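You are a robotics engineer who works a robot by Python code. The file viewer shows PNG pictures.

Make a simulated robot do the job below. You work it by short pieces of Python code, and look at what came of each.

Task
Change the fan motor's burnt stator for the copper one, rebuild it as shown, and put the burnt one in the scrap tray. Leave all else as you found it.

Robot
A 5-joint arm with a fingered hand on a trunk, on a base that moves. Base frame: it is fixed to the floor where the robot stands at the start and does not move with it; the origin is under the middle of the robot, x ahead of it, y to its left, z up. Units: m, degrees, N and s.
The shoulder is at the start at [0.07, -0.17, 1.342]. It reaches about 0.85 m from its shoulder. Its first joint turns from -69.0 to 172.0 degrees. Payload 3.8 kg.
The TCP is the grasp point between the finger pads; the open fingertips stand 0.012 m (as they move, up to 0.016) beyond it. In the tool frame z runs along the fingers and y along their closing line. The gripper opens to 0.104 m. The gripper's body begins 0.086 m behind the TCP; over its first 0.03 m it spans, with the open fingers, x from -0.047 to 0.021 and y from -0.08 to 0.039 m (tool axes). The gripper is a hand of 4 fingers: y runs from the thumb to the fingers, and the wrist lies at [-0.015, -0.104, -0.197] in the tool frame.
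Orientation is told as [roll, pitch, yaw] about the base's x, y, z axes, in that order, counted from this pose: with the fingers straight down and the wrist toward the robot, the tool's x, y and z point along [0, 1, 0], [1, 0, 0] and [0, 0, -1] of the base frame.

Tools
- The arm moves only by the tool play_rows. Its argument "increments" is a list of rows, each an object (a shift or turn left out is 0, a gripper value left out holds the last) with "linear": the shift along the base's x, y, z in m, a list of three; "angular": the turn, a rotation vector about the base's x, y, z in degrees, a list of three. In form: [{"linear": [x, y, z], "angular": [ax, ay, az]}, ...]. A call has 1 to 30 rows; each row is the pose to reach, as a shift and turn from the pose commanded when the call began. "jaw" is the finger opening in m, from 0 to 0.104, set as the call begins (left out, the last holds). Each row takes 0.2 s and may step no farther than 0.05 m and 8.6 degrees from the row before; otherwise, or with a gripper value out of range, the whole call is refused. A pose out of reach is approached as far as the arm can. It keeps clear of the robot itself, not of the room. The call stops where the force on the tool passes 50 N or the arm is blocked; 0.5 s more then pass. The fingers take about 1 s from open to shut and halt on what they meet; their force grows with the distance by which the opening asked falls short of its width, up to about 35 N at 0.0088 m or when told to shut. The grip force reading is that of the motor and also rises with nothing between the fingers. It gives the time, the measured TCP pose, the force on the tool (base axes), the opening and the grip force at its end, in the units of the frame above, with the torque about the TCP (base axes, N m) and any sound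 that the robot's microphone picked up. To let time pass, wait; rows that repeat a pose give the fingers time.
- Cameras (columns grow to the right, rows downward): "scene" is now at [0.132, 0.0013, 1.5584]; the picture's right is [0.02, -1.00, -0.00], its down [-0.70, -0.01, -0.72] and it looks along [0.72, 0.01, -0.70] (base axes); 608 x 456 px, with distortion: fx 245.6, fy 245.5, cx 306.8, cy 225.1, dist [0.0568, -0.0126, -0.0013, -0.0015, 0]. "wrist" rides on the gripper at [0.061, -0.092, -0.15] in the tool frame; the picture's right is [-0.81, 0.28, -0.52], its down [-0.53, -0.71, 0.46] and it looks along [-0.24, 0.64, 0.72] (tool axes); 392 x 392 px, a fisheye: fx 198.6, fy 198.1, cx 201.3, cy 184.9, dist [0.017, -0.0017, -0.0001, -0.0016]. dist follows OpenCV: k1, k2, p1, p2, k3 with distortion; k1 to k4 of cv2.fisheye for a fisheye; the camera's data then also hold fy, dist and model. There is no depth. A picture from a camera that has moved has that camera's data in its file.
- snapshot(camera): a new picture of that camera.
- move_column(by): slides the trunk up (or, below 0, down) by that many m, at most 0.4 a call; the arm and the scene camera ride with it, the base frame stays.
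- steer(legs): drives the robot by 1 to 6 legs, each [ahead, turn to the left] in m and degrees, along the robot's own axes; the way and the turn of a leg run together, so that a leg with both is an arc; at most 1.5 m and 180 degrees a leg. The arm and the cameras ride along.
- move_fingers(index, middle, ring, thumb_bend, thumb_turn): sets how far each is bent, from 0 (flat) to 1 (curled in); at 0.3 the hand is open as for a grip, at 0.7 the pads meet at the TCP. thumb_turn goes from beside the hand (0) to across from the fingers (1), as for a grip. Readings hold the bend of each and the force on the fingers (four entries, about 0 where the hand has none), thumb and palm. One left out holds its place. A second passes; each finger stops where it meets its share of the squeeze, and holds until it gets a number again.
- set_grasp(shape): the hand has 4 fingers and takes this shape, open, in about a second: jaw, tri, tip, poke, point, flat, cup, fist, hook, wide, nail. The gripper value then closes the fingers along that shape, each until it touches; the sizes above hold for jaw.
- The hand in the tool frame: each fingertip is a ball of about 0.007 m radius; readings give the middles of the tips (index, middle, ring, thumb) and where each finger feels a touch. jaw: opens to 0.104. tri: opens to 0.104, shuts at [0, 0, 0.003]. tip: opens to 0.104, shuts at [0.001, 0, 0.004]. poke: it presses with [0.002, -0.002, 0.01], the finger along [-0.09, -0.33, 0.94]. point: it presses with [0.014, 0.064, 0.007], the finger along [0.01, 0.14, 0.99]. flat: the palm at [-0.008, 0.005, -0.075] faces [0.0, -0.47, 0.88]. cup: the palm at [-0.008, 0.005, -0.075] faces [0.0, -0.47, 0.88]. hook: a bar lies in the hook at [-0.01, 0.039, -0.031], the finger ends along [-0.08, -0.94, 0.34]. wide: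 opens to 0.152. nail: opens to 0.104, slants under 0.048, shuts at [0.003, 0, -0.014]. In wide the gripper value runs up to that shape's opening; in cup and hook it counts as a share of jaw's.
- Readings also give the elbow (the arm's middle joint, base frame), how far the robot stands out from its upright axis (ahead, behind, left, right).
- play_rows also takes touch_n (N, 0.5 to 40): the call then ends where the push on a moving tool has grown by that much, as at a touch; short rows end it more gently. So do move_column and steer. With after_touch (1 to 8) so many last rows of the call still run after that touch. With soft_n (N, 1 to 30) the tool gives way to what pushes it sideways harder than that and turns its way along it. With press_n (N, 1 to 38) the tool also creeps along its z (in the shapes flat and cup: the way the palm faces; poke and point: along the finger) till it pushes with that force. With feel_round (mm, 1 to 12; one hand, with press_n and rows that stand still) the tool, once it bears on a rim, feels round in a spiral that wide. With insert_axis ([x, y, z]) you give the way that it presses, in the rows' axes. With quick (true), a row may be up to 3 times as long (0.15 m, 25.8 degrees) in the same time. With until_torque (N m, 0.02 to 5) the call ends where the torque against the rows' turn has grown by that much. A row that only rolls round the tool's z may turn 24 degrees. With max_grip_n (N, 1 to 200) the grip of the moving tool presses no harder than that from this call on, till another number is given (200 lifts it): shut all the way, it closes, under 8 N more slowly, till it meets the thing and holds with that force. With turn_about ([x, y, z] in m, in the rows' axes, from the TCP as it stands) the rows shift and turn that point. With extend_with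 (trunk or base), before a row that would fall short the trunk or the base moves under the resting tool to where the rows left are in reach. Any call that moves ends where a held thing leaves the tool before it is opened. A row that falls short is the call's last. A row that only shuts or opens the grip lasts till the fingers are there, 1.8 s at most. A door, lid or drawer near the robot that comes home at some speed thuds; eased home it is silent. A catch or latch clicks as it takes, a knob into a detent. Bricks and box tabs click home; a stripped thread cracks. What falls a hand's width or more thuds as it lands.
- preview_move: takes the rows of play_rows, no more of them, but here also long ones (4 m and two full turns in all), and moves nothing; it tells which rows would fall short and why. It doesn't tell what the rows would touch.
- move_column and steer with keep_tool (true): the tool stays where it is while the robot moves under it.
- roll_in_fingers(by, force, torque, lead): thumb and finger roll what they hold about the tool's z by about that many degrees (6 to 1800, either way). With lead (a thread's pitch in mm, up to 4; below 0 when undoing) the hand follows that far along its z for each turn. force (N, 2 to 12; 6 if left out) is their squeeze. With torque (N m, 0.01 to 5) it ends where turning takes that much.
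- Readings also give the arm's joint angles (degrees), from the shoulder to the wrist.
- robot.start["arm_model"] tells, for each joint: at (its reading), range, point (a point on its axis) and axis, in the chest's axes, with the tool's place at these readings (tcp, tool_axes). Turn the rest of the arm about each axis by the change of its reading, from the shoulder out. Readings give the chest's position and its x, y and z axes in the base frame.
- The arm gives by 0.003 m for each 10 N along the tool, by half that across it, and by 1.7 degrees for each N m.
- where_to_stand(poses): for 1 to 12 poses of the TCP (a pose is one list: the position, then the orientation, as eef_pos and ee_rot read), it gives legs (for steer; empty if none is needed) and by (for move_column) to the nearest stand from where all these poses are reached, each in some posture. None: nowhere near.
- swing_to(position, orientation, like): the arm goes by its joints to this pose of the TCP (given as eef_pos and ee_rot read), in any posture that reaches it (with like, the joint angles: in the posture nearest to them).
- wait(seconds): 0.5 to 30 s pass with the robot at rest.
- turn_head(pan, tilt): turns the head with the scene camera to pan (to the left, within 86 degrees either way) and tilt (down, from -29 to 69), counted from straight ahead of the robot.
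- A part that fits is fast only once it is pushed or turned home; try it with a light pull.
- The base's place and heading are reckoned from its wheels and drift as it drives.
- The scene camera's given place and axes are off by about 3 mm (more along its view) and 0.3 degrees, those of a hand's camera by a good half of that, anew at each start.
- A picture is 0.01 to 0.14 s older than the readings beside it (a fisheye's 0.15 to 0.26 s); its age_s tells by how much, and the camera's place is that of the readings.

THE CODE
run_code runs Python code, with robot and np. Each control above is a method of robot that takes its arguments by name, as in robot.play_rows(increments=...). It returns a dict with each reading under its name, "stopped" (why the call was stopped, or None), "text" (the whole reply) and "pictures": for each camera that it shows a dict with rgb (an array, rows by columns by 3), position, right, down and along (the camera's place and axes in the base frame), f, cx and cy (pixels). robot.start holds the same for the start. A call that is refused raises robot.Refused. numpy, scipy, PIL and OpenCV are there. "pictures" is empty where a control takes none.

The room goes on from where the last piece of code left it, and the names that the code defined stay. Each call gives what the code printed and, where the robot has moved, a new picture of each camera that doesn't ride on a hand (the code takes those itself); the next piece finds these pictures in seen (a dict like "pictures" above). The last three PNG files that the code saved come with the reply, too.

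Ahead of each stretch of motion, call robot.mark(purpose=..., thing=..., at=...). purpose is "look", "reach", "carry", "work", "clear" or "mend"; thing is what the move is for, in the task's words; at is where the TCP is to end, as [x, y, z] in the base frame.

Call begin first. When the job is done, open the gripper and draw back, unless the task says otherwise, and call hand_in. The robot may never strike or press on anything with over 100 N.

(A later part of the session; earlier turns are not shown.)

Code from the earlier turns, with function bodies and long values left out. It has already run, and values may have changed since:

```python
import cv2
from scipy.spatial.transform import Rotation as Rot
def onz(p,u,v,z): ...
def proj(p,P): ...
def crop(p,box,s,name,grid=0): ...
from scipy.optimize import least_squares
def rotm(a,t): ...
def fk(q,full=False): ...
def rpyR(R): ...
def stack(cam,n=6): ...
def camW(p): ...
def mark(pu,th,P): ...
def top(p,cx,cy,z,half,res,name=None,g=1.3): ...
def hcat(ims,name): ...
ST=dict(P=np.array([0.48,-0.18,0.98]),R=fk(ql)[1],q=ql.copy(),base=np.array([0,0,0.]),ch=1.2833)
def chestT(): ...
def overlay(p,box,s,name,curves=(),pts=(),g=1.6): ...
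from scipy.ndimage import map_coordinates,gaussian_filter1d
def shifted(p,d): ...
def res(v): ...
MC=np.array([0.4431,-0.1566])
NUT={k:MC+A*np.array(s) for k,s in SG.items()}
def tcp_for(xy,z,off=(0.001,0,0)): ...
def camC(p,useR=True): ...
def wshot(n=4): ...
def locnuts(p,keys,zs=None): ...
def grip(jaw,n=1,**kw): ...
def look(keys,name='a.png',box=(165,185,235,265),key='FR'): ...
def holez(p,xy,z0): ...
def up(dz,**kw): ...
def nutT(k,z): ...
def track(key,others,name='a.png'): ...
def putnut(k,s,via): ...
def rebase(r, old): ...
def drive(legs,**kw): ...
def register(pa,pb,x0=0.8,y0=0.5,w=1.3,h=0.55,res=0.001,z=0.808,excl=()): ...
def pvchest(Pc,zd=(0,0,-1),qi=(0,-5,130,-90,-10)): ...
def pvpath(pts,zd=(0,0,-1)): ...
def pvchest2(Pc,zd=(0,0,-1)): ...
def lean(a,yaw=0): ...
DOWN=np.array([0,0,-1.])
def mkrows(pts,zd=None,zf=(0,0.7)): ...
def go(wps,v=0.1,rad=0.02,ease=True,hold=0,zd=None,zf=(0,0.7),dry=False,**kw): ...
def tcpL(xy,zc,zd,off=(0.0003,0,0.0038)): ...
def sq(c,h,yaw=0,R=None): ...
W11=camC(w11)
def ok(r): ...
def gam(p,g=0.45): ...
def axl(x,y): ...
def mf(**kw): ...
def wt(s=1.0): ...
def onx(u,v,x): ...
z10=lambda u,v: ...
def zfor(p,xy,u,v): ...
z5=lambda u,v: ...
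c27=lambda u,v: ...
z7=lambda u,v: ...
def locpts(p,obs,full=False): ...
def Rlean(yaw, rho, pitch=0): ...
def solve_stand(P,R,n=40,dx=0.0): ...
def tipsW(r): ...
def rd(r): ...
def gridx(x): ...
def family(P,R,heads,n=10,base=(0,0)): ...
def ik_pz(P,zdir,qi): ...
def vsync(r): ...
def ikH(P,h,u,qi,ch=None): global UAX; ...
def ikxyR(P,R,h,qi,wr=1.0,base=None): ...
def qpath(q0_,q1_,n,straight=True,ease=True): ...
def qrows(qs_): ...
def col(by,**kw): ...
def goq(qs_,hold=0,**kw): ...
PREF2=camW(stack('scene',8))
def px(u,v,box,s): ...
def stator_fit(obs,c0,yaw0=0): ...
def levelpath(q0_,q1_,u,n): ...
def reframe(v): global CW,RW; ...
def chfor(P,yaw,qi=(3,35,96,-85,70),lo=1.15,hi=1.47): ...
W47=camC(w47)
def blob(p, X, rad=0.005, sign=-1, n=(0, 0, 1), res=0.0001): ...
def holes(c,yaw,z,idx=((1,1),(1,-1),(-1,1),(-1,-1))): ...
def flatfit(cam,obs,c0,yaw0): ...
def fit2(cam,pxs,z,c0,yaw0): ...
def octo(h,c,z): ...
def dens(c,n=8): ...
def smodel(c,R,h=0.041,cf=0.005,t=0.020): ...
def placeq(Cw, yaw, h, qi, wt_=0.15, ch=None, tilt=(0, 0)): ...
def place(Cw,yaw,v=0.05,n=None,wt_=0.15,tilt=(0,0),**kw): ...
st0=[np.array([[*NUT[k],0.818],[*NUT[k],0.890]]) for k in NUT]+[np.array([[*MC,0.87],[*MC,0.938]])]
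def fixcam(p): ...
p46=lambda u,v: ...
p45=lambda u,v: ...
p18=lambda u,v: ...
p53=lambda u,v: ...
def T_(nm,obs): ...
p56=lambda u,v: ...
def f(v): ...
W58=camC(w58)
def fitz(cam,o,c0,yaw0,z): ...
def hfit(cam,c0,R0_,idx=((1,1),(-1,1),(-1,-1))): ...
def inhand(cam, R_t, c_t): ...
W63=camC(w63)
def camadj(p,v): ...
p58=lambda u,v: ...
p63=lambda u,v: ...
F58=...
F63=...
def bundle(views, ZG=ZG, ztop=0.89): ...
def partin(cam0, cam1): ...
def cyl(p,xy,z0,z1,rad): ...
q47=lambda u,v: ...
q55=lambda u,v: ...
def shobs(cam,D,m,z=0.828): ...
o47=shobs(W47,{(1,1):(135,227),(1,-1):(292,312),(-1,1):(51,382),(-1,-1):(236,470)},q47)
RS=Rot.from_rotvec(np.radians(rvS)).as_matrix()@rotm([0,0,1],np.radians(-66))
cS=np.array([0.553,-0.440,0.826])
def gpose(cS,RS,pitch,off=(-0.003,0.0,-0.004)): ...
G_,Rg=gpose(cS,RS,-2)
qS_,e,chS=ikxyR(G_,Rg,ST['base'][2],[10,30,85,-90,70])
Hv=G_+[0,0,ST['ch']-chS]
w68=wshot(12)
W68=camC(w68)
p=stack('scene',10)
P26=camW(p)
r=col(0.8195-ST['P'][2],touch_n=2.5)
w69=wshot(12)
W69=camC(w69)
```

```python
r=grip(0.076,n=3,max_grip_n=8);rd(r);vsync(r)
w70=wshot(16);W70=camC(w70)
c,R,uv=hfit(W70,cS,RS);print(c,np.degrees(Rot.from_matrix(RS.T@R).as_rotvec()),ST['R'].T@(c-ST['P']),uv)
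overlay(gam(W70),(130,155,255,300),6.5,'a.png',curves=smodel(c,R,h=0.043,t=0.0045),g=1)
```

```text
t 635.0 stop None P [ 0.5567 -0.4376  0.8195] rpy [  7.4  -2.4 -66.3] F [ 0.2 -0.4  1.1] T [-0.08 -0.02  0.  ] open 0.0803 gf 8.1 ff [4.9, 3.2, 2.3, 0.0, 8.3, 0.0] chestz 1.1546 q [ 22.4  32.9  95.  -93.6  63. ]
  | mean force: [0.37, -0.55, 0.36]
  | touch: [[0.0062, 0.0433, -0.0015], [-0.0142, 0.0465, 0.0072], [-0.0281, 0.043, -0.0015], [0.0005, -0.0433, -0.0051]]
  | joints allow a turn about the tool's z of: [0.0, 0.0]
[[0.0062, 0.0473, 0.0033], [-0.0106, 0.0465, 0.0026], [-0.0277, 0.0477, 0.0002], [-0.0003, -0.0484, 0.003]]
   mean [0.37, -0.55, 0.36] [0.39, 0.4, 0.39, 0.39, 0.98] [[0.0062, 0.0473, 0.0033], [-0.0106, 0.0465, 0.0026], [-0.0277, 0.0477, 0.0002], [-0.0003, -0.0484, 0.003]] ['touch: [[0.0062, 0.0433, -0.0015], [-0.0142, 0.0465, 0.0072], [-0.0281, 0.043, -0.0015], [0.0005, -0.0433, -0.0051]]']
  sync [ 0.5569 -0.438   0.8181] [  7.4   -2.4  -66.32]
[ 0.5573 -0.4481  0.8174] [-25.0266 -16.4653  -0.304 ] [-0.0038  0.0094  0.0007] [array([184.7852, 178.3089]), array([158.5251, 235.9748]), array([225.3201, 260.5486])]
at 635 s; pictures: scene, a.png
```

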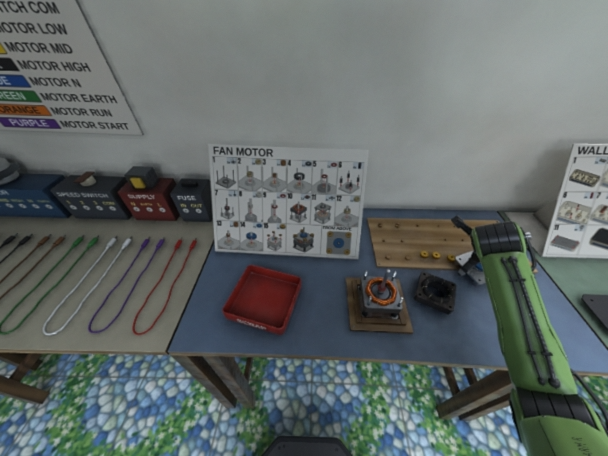

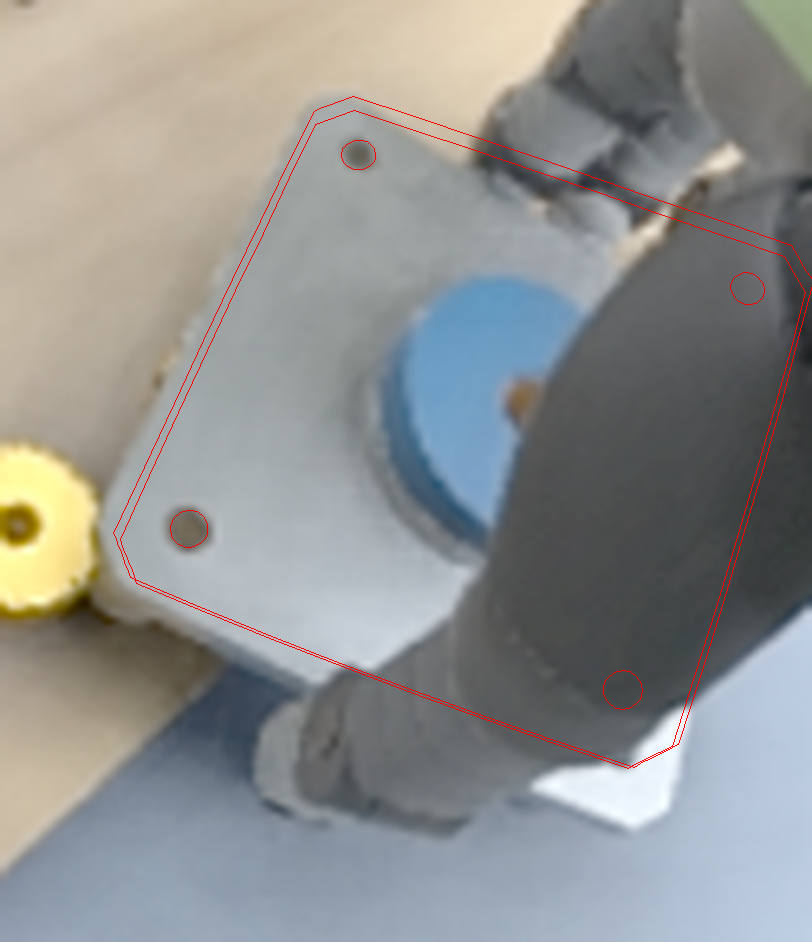

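```python
SR0=ST['R'].T@RS;SC0=ST['R'].T@(cS-ST['P'])
SC,SR,dy=inhand(W70,SR0,SC0);print(SC0,SC,dy)
mark('carry','front shield',(*MC,0.877))
r=col(0.016,touch_n=10);rd(r)
w71=wshot(16);W71=camC(w71)
SC1,SR1,dy=inhand(W71,SR,SC);print(SC1,dy)
a=overlay(gam(W70),(130,155,255,300),6.4,None,g=1);b=overlay(gam(W71),(130,155,255,300),6.4,None,curves=smodel(ST['P']+ST['R']@SC,ST['R']@SR,h=0.043,t=0.0045),g=1);hcat([a,b],'a.png')
```

```text
[-0.0033  0.0006 -0.0083] [-0.0022 -0.0012 -0.0077] -0.2510237621058974
t 636.8 stop None P [ 0.5569 -0.4374  0.8348] rpy [  7.3  -2.3 -66.4] F [ 0.4  0.2 -0.5] T [-0.   -0.04  0.03] open 0.0805 gf 8.0 ff [5.0, 1.0, 2.2, 0.0, 8.4, 0.1] chestz 1.1702 q [ 22.6  32.8  94.9 -93.8  62.9]
  | touch: [[0.0065, 0.0431, -0.0014], [-0.0113, 0.0415, -0.001], [-0.0285, 0.042, -0.0019], [0.0002, -0.0428, -0.0052]]
  cmd [ 0.5569 -0.438   0.8337]
   mean None [0.39, 0.4, 0.4, 0.39, 0.98] [[0.0062, 0.0473, 0.0033], [-0.0113, 0.0473, 0.0039], [-0.028, 0.047, 0.0], [-0.0003, -0.0484, 0.003]] ['touch: [[0.0065, 0.0431, -0.0014], [-0.0113, 0.0415, -0.001], [-0.0285, 0.042, -0.0019], [0.0002, -0.0428, -0.0052]]']
[-0.0021 -0.0012 -0.0068] -0.0611534151233057
at 637 s; pictures: scene, a.png
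```

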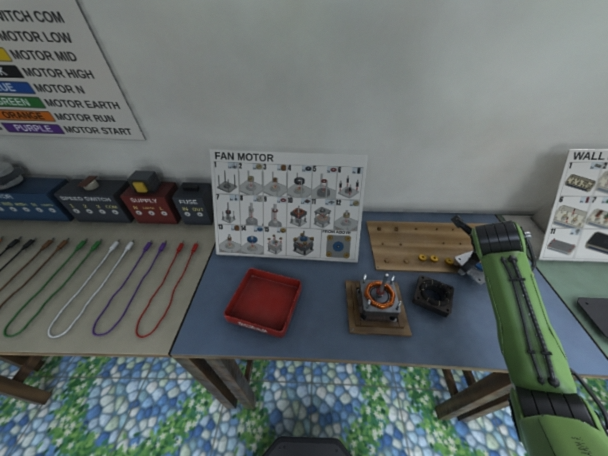

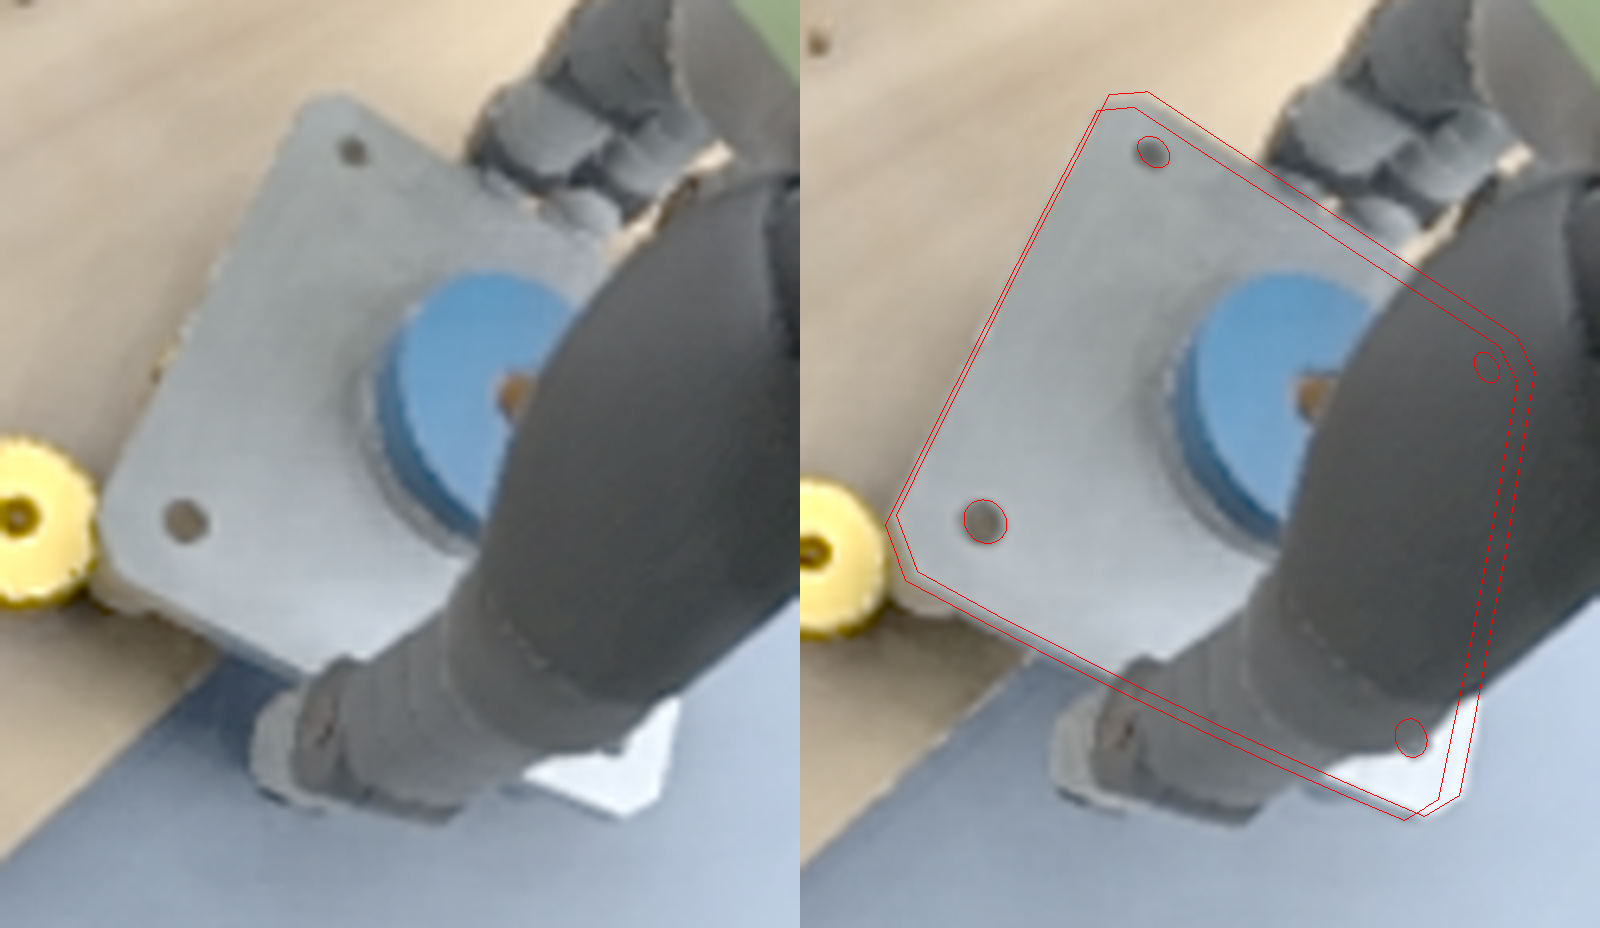

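```python
T69=camC(w69);o=[(T69,X,blob(T69,onz(T69,*px(*uv,(130,155),6.5),ST['P'][2]+0.006),0.0042)[0],1) for X,uv in (([0.033,0.033,0],(355,153)),([-0.033,0.033,0],(188,530)),([-0.033,-0.033,0],(621,750)))]
c0,R0s=ST['P']+ST['R']@SC,ST['R']@SR
f=lambda v:np.concatenate([proj(T69,v[:3]+Rot.from_rotvec(v[3:]).as_matrix()@R0s@np.array(X))[0]-uv for _,X,uv,_w in o]+[v[3:5]*15])
rr=least_squares(f,np.r_[c0,0,0,0],x_scale=[.001]*3+[.02]*3);print(ST['R'].T@(rr.x[:3]-ST['P']),np.degrees(R0s.T@rr.x[3:]),np.abs(rr.fun).max())
SC=ST['R'].T@(rr.x[:3]-ST['P']);SR=ST['R'].T@Rot.from_rotvec(rr.x[3:]).as_matrix()@R0s
SC,SR,dy=inhand(W71,SR,SC);print(SC,dy,SR)
r=col(1.285-ST['ch']);ok(r);rd(r);vsync(r)
UAX=-SR[:,2].copy();ST['zd']=ST['R']@UAX
qT,e=placeq(np.array([*MC,0.975]),0,ST['base'][2],[0,0,130,-100,0]);print(qT,e,placeq(np.array([*MC,0.89]),0,ST['base'][2],[0,0,130,-100,0])[1])
c_,Rb=chestT();PT_,RT_=fk(qT);PT_=c_+Rb@PT_;zT=Rb@RT_@UAX
r=go([(0.48,-0.28,0.968),PT_],v=0.09,rad=0.08,zd=zT,hold=2);rd(r);ok(r)
w72=wshot(24);W72=camC(w72)
overlay(gam(W72),(110,160,250,320),6,'a.png',curves=smodel(ST['P']+ST['R']@SC,ST['R']@SR,h=0.043,t=0.0045)+st0,g=1)
overlay(gam(W72),(110,160,250,320),6,'b.png',g=1)
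```

```text
[-0.0028  0.0014 -0.0038] [-0.3791 -1.5477  1.0111] 0.4386453082833156
[-0.0028  0.0007 -0.0039] -0.7350619385360962 [[ 0.0011  0.9999  0.0102]
 [ 0.9999 -0.0012  0.01  ]
 [ 0.01    0.0102 -0.9999]]
t 638.7 stop None P [ 0.5574 -0.4386  0.948 ] rpy [  7.2  -2.1 -66.4] F [-0.6 -0.4 -2. ] T [ 0.   -0.01  0.03] open 0.079 gf 8.0 ff [4.9, 1.0, 2.1, 0.0, 7.9, 0.0] chestz 1.2859 q [ 22.4  32.8  94.7 -93.5  63. ]
  | touch: [[0.0053, 0.0424, -0.0024], [-0.011, 0.042, -0.0017], [-0.0268, 0.042, -0.0011], [0.001, -0.0426, -0.0031]]
  cmd [ 0.5569 -0.438   0.9494]
   mean None [0.4, 0.4, 0.4, 0.39, 0.98] [[0.0055, 0.0469, 0.0041], [-0.0113, 0.0473, 0.0039], [-0.0272, 0.0472, 0.0002], [0.0005, -0.0483, 0.0029]] ['touch: [[0.0053, 0.0424, -0.0024], [-0.011, 0.042, -0.0017], [-0.0268, 0.042, -0.0011], [0.001, -0.0426, -0.0031]]']
  sync [ 0.557  -0.4382  0.9473] [  7.2   -2.1  -66.42]
[   7.8618    0.6816  136.6301 -106.9201    0.7856] [-0.7986 -0.0002 -0.0116] [-0.6847 -0.0002 -0.0102]
t 643.6 stop None P [ 0.4418 -0.1528  0.974 ] rpy [-0.2 -0.3 -0. ] F [-0.  -0.1 -1.4] T [ 0.01  0.   -0.01] open 0.0791 gf 8.4 ff [4.9, 1.4, 1.3, 0.0, 7.7, 0.1] chestz 1.2852 q [   8.3    0.6  136.9 -107.8    0.6]
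  | mean force: [-0.3, 0.05, -1.67]
  | touch: [[0.0059, 0.0423, -0.0018], [-0.0105, 0.0429, -0.0012], [-0.0267, 0.0431, -0.0023], [0.0001, -0.0431, -0.0037]]
  | joints allow a turn about the tool's z of: [0.0, 0.0]
  cmd [ 0.4425 -0.1538  0.971 ] [-0.2 -0.6 -0.1] fk [ 0.4417 -0.1534  0.9729]
   mean [-0.3, 0.05, -1.67] [0.39, 0.4, 0.39, 0.39, 0.99] [[0.0052, 0.0471, 0.0042], [-0.0113, 0.0473, 0.0039], [-0.0281, 0.0485, 0.0011], [-0.0001, -0.048, 0.0031]] ['touch: [[0.0059, 0.0423, -0.0018], [-0.0105, 0.0429, -0.0012], [-0.0267, 0.0431, -0.0023], [0.0001, -0.0431, -0.0037]]']
at 644 s; pictures: scene, a.png, b.png
```

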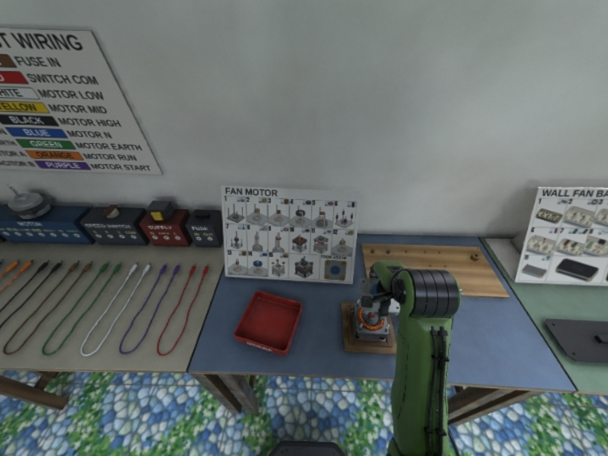

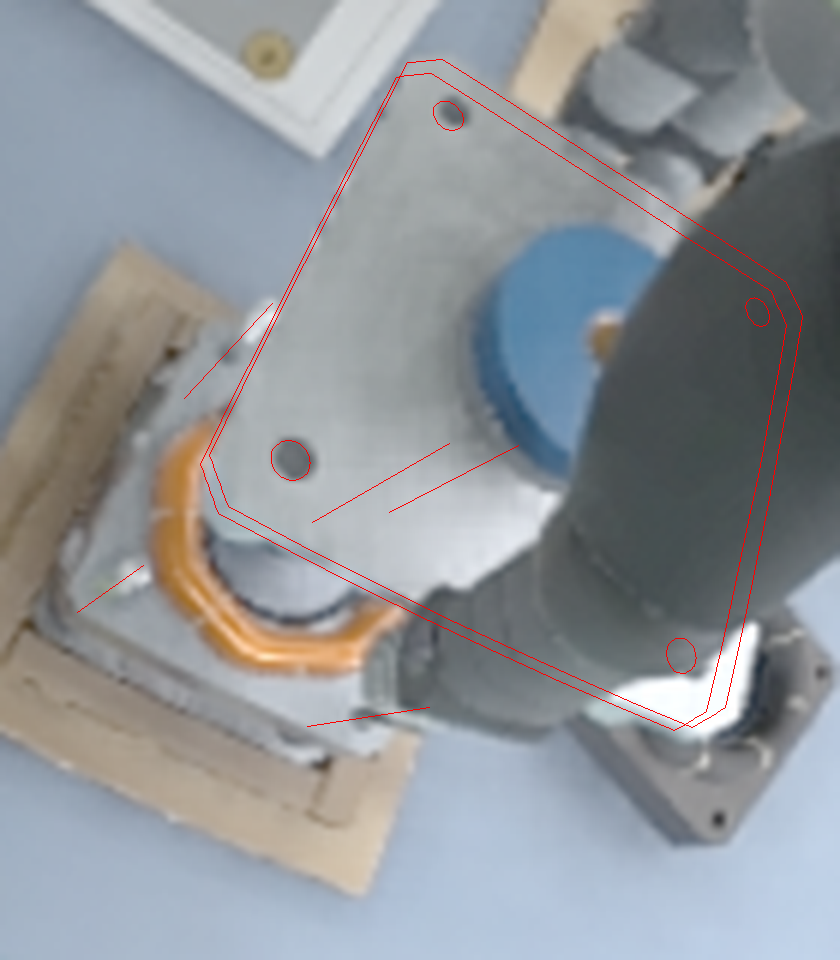

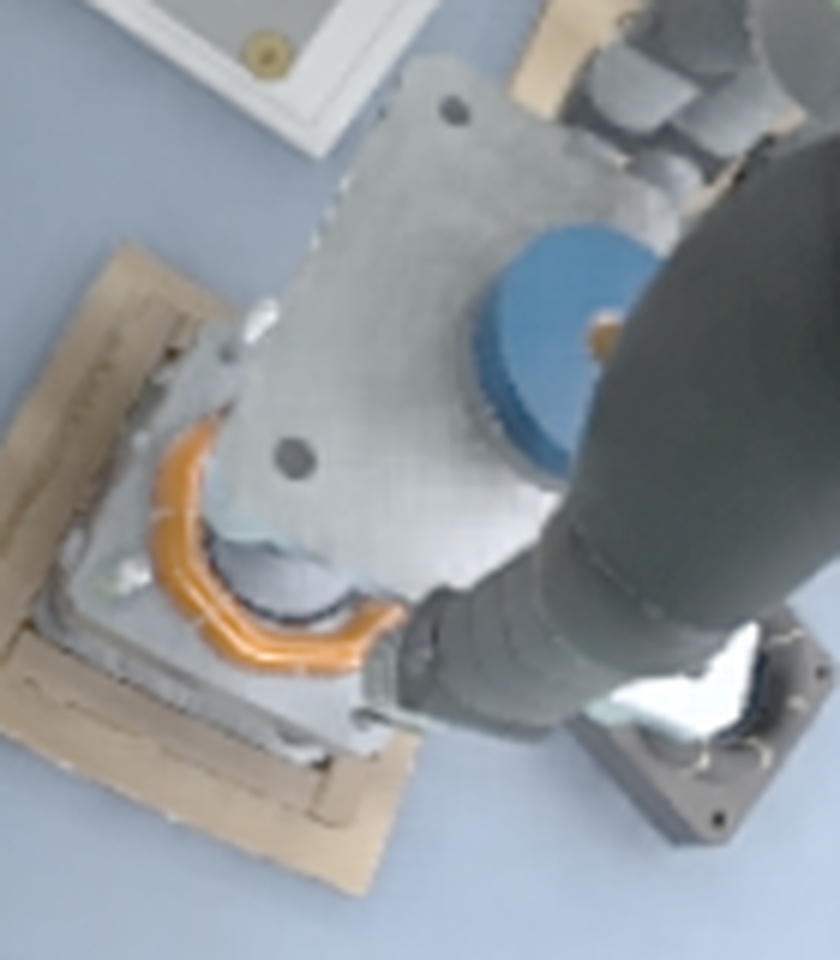

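```python
def edgefit(cam,c,R,segs,holes_,h=0.043,cf=0.005,tiltw=5.0,it=4,rng_=2.5):
    G=cv2.GaussianBlur(np.asarray(cam['rgb'],np.float32),(0,0),0.5);c=c.copy();R=R.copy();R00=R.copy()
    for _ in range(it):
        obs=[]
        for A_,B_,n in segs:
            A_,B_=np.array(A_,float),np.array(B_,float)
            for t in np.linspace(0,1,n):
                X=A_+(B_-A_)*t;uv=proj(cam,c+R@X)[0];d=proj(cam,c+R@(X+(B_-A_)*0.01))[0]-uv;nn=np.array([-d[1],d[0]])/np.linalg.norm(d)
                s=np.arange(-rng_,rng_+.01,0.1);pr=np.array([map_coordinates(G[...,k],[uv[1]+s*nn[1],uv[0]+s*nn[0]],order=3) for k in range(3)])
                g=np.linalg.norm(np.gradient(pr,axis=1),axis=0);k=g.argmax()
                if 2<k<len(s)-3 and g[k]>0.35: obs.append((X,uv+s[k]*nn,nn))
        ho=[(np.array(X,float),blob(cam,c+R@np.array(X,float),0.0045)[0]) for X in holes_]
        def f(v):
            Rn=Rot.from_rotvec(v[3:]).as_matrix()@R
            return np.concatenate([[(proj(cam,c+v[:3]+Rn@X)[0]-uv)@nn for X,uv,nn in obs]]+[(proj(cam,c+v[:3]+Rn@X)[0]-uv)*3 for X,uv in ho]+[Rot.from_matrix(Rn@R00.T).as_rotvec()[:2]*tiltw])
        rr=least_squares(f,np.zeros(6),x_scale=[.001]*3+[.02]*3,loss='soft_l1',f_scale=0.3);c=c+rr.x[:3];R=Rot.from_rotvec(rr.x[3:]).as_matrix()@R
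    return c,R,len(obs),np.median(np.abs(rr.fun))
def shsegs(h): return [((0.036,h,0),(-0.02,h,0),12),((h,0.036,0),(h,0.018,0),5),((-h,-0.026,0),(-h,-0.036,0),4),((-0.036,-h,0),(-0.025,-h,0),5),((-h+0.001,-h+0.004,0),(-h+0.004,-h+0.001,0),2)]
H2=[(0.033,0.033,0),(-0.033,0.033,0)]
c47,rv47,_=stator_fit(o47,cS,-66);R47=Rot.from_rotvec(np.radians(rv47)).as_matrix()@rotm([0,0,1],np.radians(-66))
for h in (0.0425,0.043,0.0435):
    c,R,n,m=edgefit(W47,c47,R47,[((h,0.036,0),(h,-0.036,0),14),((0.036,h,0),(-0.03,h,0),14),((0.036,-h,0),(0.0,-h,0),8)],[(0.033*a,0.033*b,0) for a in(1,-1) for b in(1,-1)],h=h);print(h,(c-c47)*1000,n,m)
for nm,w_ in (('70',w70),('71',w71),('72',w72)):
    cam=camC(w_)
    for h in (0.043,):
        c,R,n,m=edgefit(cam,ST['P']+ST['R']@[-0.0022,-0.0012,-0.0072],ST['R']@SR0,shsegs(h),H2,h=h);print(nm,h,ST['R'].T@(c-ST['P']),np.degrees(Rot.from_matrix(SR0.T@ST['R'].T@R).as_rotvec()).round(2),n,m)
overlay(gam(W72),(110,160,250,320),6,'a.png',curves=smodel(c,R,h=0.043,t=0.0045),g=1)
```

```text
0.0425 [-0.2352  0.5003  1.3143] 36 0.18520218422156345
0.043 [ 0.0103 -0.0164 -0.0205] 36 0.09953050489865016
0.0435 [ 0.2377 -0.5849 -1.343 ] 36 0.10165449184759504
70 0.043 [-0.002  -0.0015 -0.0081] [ 0.19  0.45 -0.24] 28 0.10168876413958015
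71 0.043 [-0.0019 -0.0016 -0.008 ] [-1.09  0.52 -0.39] 28 0.10358362428065582
72 0.043 [-0.0023 -0.0015 -0.0083] [-0.07 -0.17 -0.6 ] 26 0.14506001544608327
at 644 s; pictures: a.png
```

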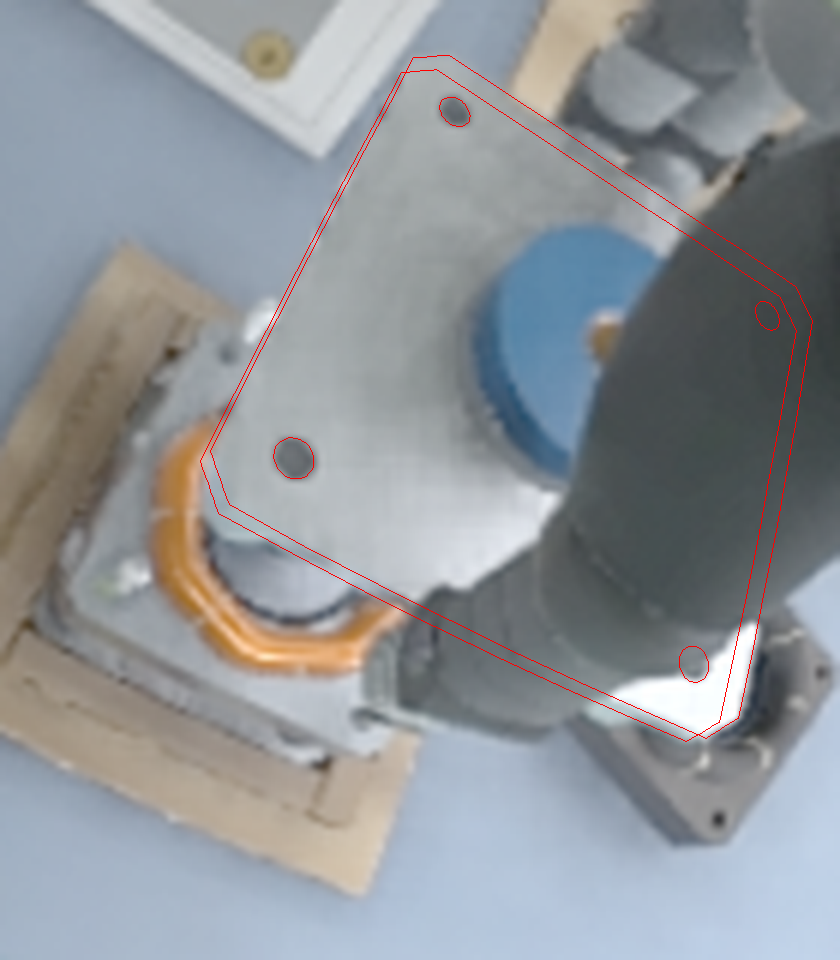

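```python
SC,SR=ST['R'].T@(c-ST['P']),ST['R'].T@R;UAX=-SR[:,2].copy();ST['zd']=ST['R']@UAX
F72={'tFL':(266,308),'sL0':(28,632),'sR0':(326,765),'sR1':(310,812),'cFL':(124,240),'cNR':(363,895)}
cams,XF=bundle([(W58,F58,p58),(W63,{k:v for k,v in F63.items() if k!='tNL'},p63),(W72,F72,p63)])
c1,R1=partin(W72,cams[2]);off=c1-(ST['P']+ST['R']@SC);ry=np.degrees(Rot.from_matrix(R1@(ST['R']@SR).T).as_rotvec());print('true-cmd',off*1000,ry)
TXY=MC-off[:2];TY=-ry[2]
r=place((*TXY,0.951-off[2]),TY,v=0.04,hold=2);ok(r);rd(r)
w73=wshot(24);W73=camC(w73)
overlay(gam(W73),(110,160,250,320),6,'a.png',curves=smodel(ST['P']+ST['R']@SC,ST['R']@SR,h=0.043,t=0.0045)+st0,g=1)
overlay(gam(W73),(110,160,250,320),6,'b.png',g=1)
```

```text
view 0 [ 0.6  0.5 -0.3] [ 0.19 -0.07 -0.06] {'tFL': [-0.2, -0.1], 'tFR': [-0.2, 0.2], 'tNL': [-0.4, 0.2], 'tNR': [0.4, -0.2], 'sh': [0.2, 0.1], 'bFL': [0.1, 0.1], 'bFR': [0.2, 0.1], 'bNL': [-0.2, 0.3], 'bNR': [-0.2, 0.0], 'sL0': [0.1, 0.0], 'sL1': [0.1, -0.4], 'sR0': [-0.1, -0.4], 'sR1': [-0.0, -0.1], 'cFL': [0.1, -0.1], 'cNR': [-0.0, 0.1]}
view 1 [-0.9 -1.   0.8] [-0.19  0.03  0.42] {'sh': [-0.1, -0.2], 'bNL': [0.5, -0.1], 'bFL': [0.4, 0.1], 'bNR': [0.1, -0.1], 'sL0': [-0.1, 0.4], 'sL1': [-0.2, 0.5], 'sR0': [0.2, 0.0], 'sR1': [-0.3, -0.1], 'cFL': [-0.1, -0.2], 'cNR': [-0.1, 0.0]}
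view 2 [ 0.1 -0.5  2.8] [-0.25  0.07  0.05] {'tFL': [-0.2, -0.4], 'sL0': [-0.0, -0.7], 'sR0': [-0.2, 0.9], 'sR1': [0.3, 0.2], 'cFL': [0.0, 0.4], 'cNR': [0.2, -0.1]}
true-cmd [ 0.1003 -0.5583  2.9461] [-0.2533  0.0704  0.0476]
t 644.9 stop None P [ 0.4452 -0.153   0.9424] rpy [-0.6 -1.8  0.6] F [ 0.1  0.6 -1. ] T [0.02 0.03 0.02] open 0.0791 gf 7.8 ff [4.9, 1.4, 1.3, 0.0, 7.6, 0.0] chestz 1.2852 q [  2.9   0.6 134.  -98.1   0. ]
  | mean force: [0.2, 0.08, -1.42]
  | touch: [[0.0066, 0.0428, -0.0018], [-0.0111, 0.0437, -0.0024], [-0.0268, 0.0429, -0.0016], [-0.0006, -0.0432, -0.0039]]
  | joints allow a turn about the tool's z of: [0.0, 0.0]
  cmd [ 0.4447 -0.1538  0.9397] [-0.6 -1.9  0.5] fk [ 0.444  -0.1538  0.9404]
  part [ 0.443  -0.156   0.9481] [-0.84 -0.   -0.01]
   mean [0.2, 0.08, -1.42] [0.39, 0.4, 0.39, 0.39, 0.99] [[0.0052, 0.0471, 0.0042], [-0.0113, 0.0473, 0.0039], [-0.0281, 0.0485, 0.0011], [-0.0001, -0.048, 0.0031]] ['touch: [[0.0066, 0.0428, -0.0018], [-0.0111, 0.0437, -0.0024], [-0.0268, 0.0429, -0.0016], [-0.0006, -0.0432, -0.0039]]']
at 645 s; pictures: scene, a.png, b.png
```

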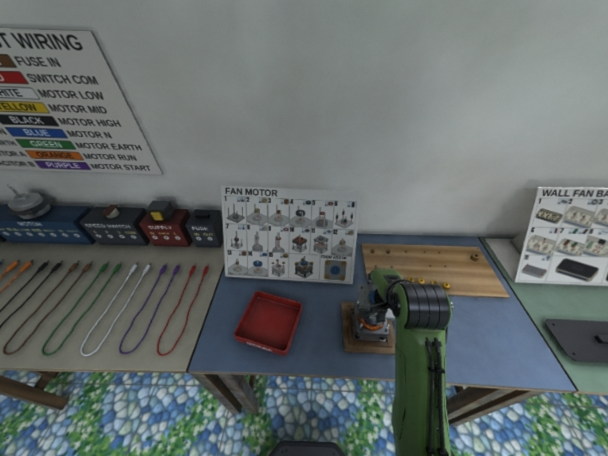

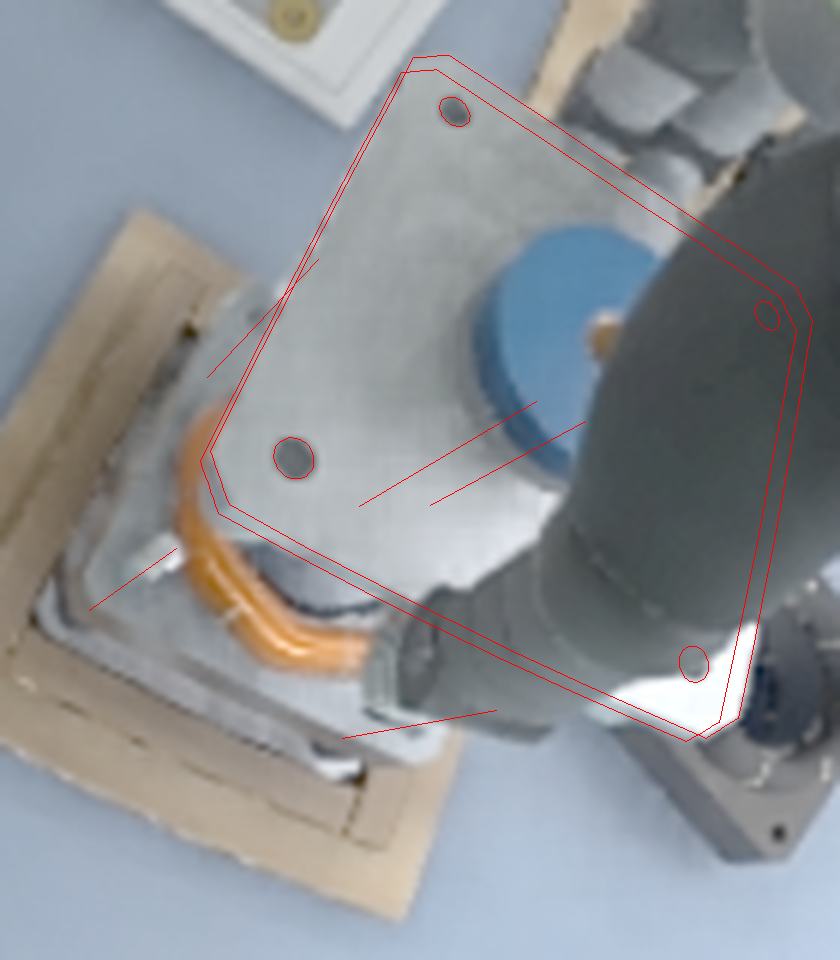

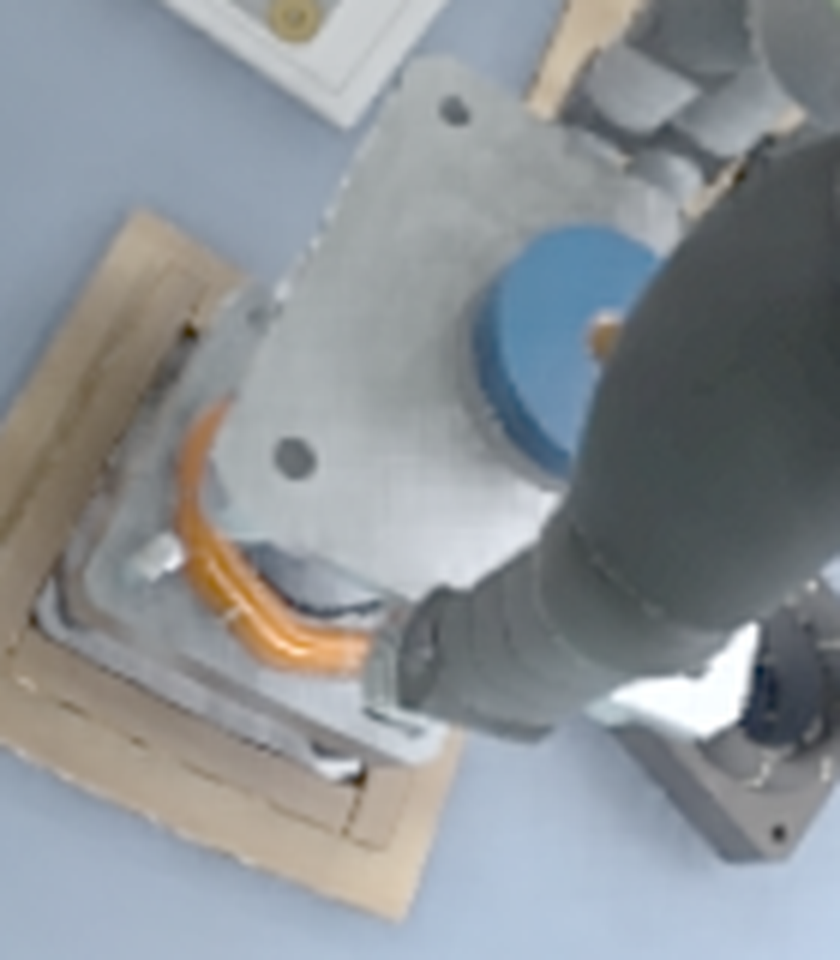

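```python
F73={'tNL':(169,549),'sL0':(32,615),'sR0':(364,779),'sR1':(346,832),'cFL':(144,206),'cNR':(404,921)}
cams,XF=bundle([(W58,F58,p58),(W63,{k:v for k,v in F63.items() if k!='tNL'},p63),(W72,F72,p63),(W73,F73,p63)])
c1,R1=partin(W73,cams[3]);print('part',c1,(c1[:2]-MC)*1000,np.degrees(Rot.from_matrix(R1).as_rotvec()),'legs',((c1+R1@[0,0,-0.021])[:2]-MC)*1000)
cs=cyl(cams[3],NUT['NL'],0.86,0.89,0.0025)+smodel(np.array([*MC,0.860]),np.eye(3),h=0.041,t=0.019)
overlay(gam(cams[3],0.6),(110,200,200,300),9,'a.png',curves=cs,g=1)
```

```text
view 0 [ 0.7  0.6 -0.5] [ 0.24 -0.11 -0.18] {'tFL': [-0.2, -0.1], 'tFR': [-0.1, 0.2], 'tNL': [-0.3, 0.3], 'tNR': [0.6, -0.2], 'sh': [0.2, 0.1], 'bFL': [0.0, 0.1], 'bFR': [0.2, 0.1], 'bNL': [-0.1, 0.3], 'bNR': [-0.2, 0.1], 'sL0': [0.0, -0.2], 'sL1': [0.1, -0.4], 'sR0': [-0.1, -0.8], 'sR1': [-0.1, -0.0], 'cFL': [0.1, -0.1], 'cNR': [-0.0, 0.1]}
view 1 [-0.7 -0.8  0.6] [-0.14  0.02  0.29] {'sh': [-0.1, -0.1], 'bNL': [0.6, -0.0], 'bFL': [0.4, 0.1], 'bNR': [0.1, -0.1], 'sL0': [-0.3, 0.2], 'sL1': [-0.2, 0.5], 'sR0': [0.3, -0.2], 'sR1': [-0.4, -0.1], 'cFL': [-0.1, -0.2], 'cNR': [-0.1, 0.1]}
view 2 [ 0.2 -0.2  2.7] [-0.22  0.06 -0.07] {'tFL': [-0.2, -0.4], 'sL0': [-0.1, -0.9], 'sR0': [-0.1, 0.7], 'sR1': [0.2, 0.2], 'cFL': [0.1, 0.4], 'cNR': [0.2, -0.1]}
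view 3 [-0.5 -1.1  1.6] [-0.25  0.1   0.11] {'tNL': [-0.2, -0.9], 'sL0': [0.3, 1.0], 'sR0': [-0.1, 0.5], 'sR1': [0.3, -0.1], 'cFL': [-0.0, -0.1], 'cNR': [0.0, -0.1]}
part [ 0.4426 -0.1571  0.9498] [-0.54   -0.5321] [-1.0895  0.099   0.0491] legs [-0.5762 -0.9312]
at 645 s; pictures: a.png
```

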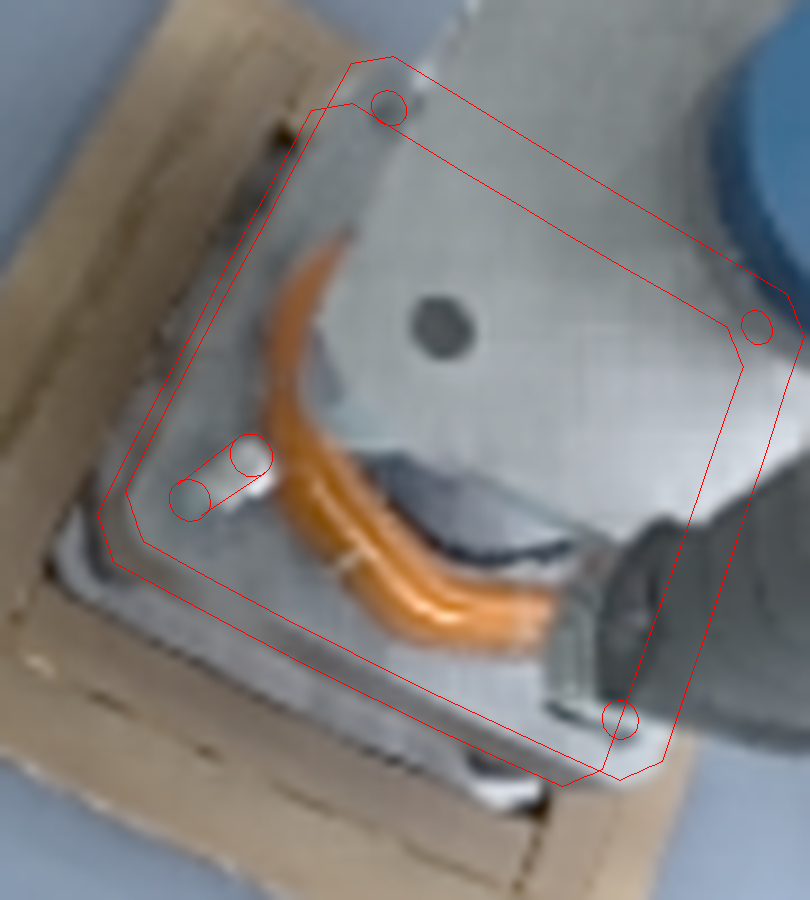

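```python
TXY=TXY+[-0.0002,0.0004]
r=place((*TXY,0.874),TY,v=0.02,touch_n=2.5,hold=1);rd(r)
print(ST['P']+ST['R']@SC)
w74=wshot(16);W74=camC(w74)
overlay(gam(W74),(110,160,250,320),6,'a.png',curves=smodel(ST['P']+ST['R']@SC,ST['R']@SR,h=0.043,t=0.0045)+st0,g=1)
p=stack('scene',16);crop(gam(p,0.6),(330,275,415,360),10,'c.png')
```

```text
t 649.5 stop stopped in row 20: the force on the tool changed by as much as was asked; the commanded pose now lies on the row's line, as far along as the tool got P [ 0.4435 -0.1538  0.8715] rpy [-0.5 -1.6  0.6] F [-0.2 -0.2 -1.4] T [ 0.01 -0.02  0.  ] open 0.0725 gf 8.4 ff [4.9, 0.9, 0.7, 0.0, 6.6, 0.0] chestz 1.2851 q [ -4.6   0.5 125.1 -81.7   0. ]
  | touch: [[0.0059, 0.0438, -0.0042], [-0.0096, 0.0441, -0.0042], [-0.0278, 0.0433, -0.0038], [0.0004, -0.0421, -0.0072]]
  | joints allow a turn about the tool's z of: [0.0, 0.0]
  | stopped in row 20: the force on the tool changed by as much as was asked; the commanded pose now lies on the row's line, as far along as the tool got
  sync [ 0.4438 -0.1534  0.8691] [-0.5  -1.6   0.58]
  cmd [ 0.4438 -0.1534  0.8691] [-0.5 -1.6  0.6] fk [ 0.4435 -0.1534  0.8687]
  part [ 0.4421 -0.1556  0.8775] [-0.69 -0.   -0.01]
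   mean None [0.42, 0.42, 0.41, 0.42, 0.99] [[0.006, 0.0427, 0.0044], [-0.0102, 0.0425, 0.0045], [-0.0279, 0.0459, 0.0002], [-0.0002, -0.0432, 0.0027]] ['touch: [[0.0059, 0.0438, -0.0042], [-0.0096, 0.0441, -0.0042], [-0.0278, 0.0433, -0.0038], [0.0004, -0.0421, -0.0072]]']
[ 0.4421 -0.1556  0.8775]
at 649 s; pictures: scene, a.png, c.png
```

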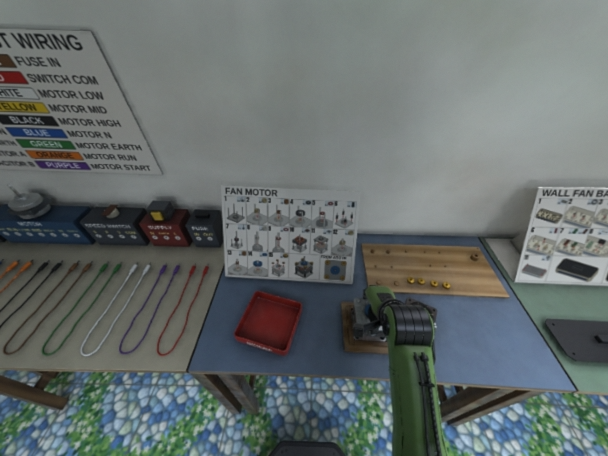

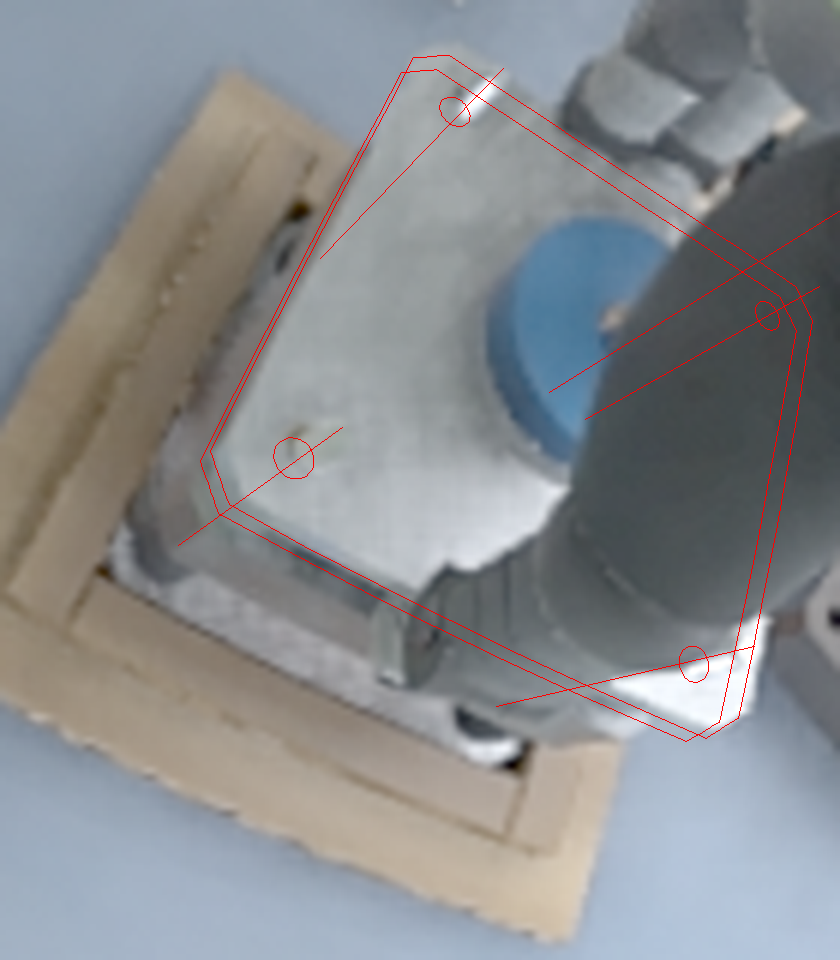

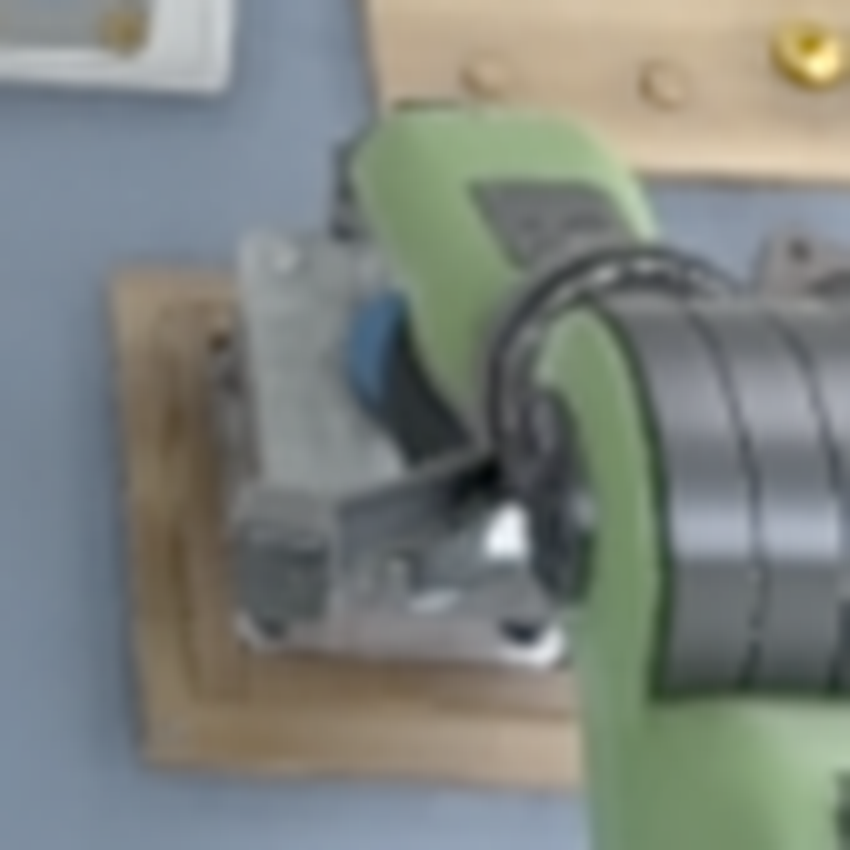

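```python
mark('clear','front shield',(0.444,-0.154,0.965))
r=grip(0.104,n=2);rd(r);vsync(r)
w75=wshot(16);W75=camC(w75)
UAX=np.array([0,0,1.]);ST['zd']=ST['R']@UAX
r=go([ST['P']+[0,0,0.097]],v=0.10,zd=DOWN,zf=(0.3,1),hold=2);ok(r)
w76=wshot(24);W76=camC(w76)
a=overlay(gam(W75,0.6),(130,160,250,300),6,None,curves=smodel(np.array([*MC,0.881]),np.eye(3),h=0.043,t=0.0045)+st0,g=1)
b=overlay(gam(W76,0.6),(115,190,205,295),8,None,curves=smodel(np.array([*MC,0.881]),np.eye(3),h=0.043,t=0.0045)+st0,g=1);hcat([a,b],'a.png')
b=overlay(gam(W76,0.6),(115,190,205,295),8,None,g=1);a=overlay(gam(W11,0.6),(115,180,220,303),840/123,None,g=1);hcat([a[:840],b[:840]],'b.png');print(W11['position'],W76['position'])
p=stack('scene',16);P27=camW(p);top(gam(P27,0.6),0.58,-0.37,0.82,0.08,0.0002,'c.png',g=1)
```

```text
t 654.8 stop None P [ 0.4437 -0.1538  0.8715] rpy [-0.5 -1.6  0.6] F [ 0.3 -0.3  0. ] T [0.01 0.02 0.01] open 0.0985 gf 0.0 ff [0.0, 0.0, 0.0, 0.2, 0.0, 0.0] chestz 1.2852 q [ -4.6   0.5 125.  -81.6   0. ]
  | mean force: [-0.08, -0.05, -0.1]
  | joints allow a turn about the tool's z of: [0.0, 0.0]
[[0.0064, 0.0585, 0.0026], [-0.0107, 0.0586, 0.0036], [-0.0281, 0.0582, 0.0002], [0.0001, -0.0583, 0.0023]]
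   mean [-0.08, -0.05, -0.1] [0.3, 0.3, 0.3, 0.34, 0.97] [[0.0064, 0.0585, 0.0026], [-0.0107, 0.0586, 0.0036], [-0.0281, 0.0582, 0.0002], [0.0001, -0.0583, 0.0023]] []
  sync [ 0.444  -0.1534  0.8689] [-0.5  -1.6   0.58]
t 656.3 stop None P [ 0.4442 -0.1524  0.9678] rpy [ 0.1 -0.4 -0.3] F [0.1 0.3 0.5] T [-0.02  0.02 -0.02] open 0.0985 gf 0.1 ff [0.0, 0.0, 0.0, 0.1, 0.0, 0.0] chestz 1.2852 q [   7.5    0.6  136.  -106.     1.1]
  | mean force: [0.16, 0.05, 0.36]
  | joints allow a turn about the tool's z of: [0.0, 0.0]
  cmd [ 0.444  -0.1534  0.9659] [-0.   0.  -0.3] fk [ 0.4439 -0.1531  0.9665]
[ 0.3522 -0.0935  1.0312] [ 0.3523 -0.0919  1.1159]
at 656 s; pictures: scene, a.png, b.png, c.png
```

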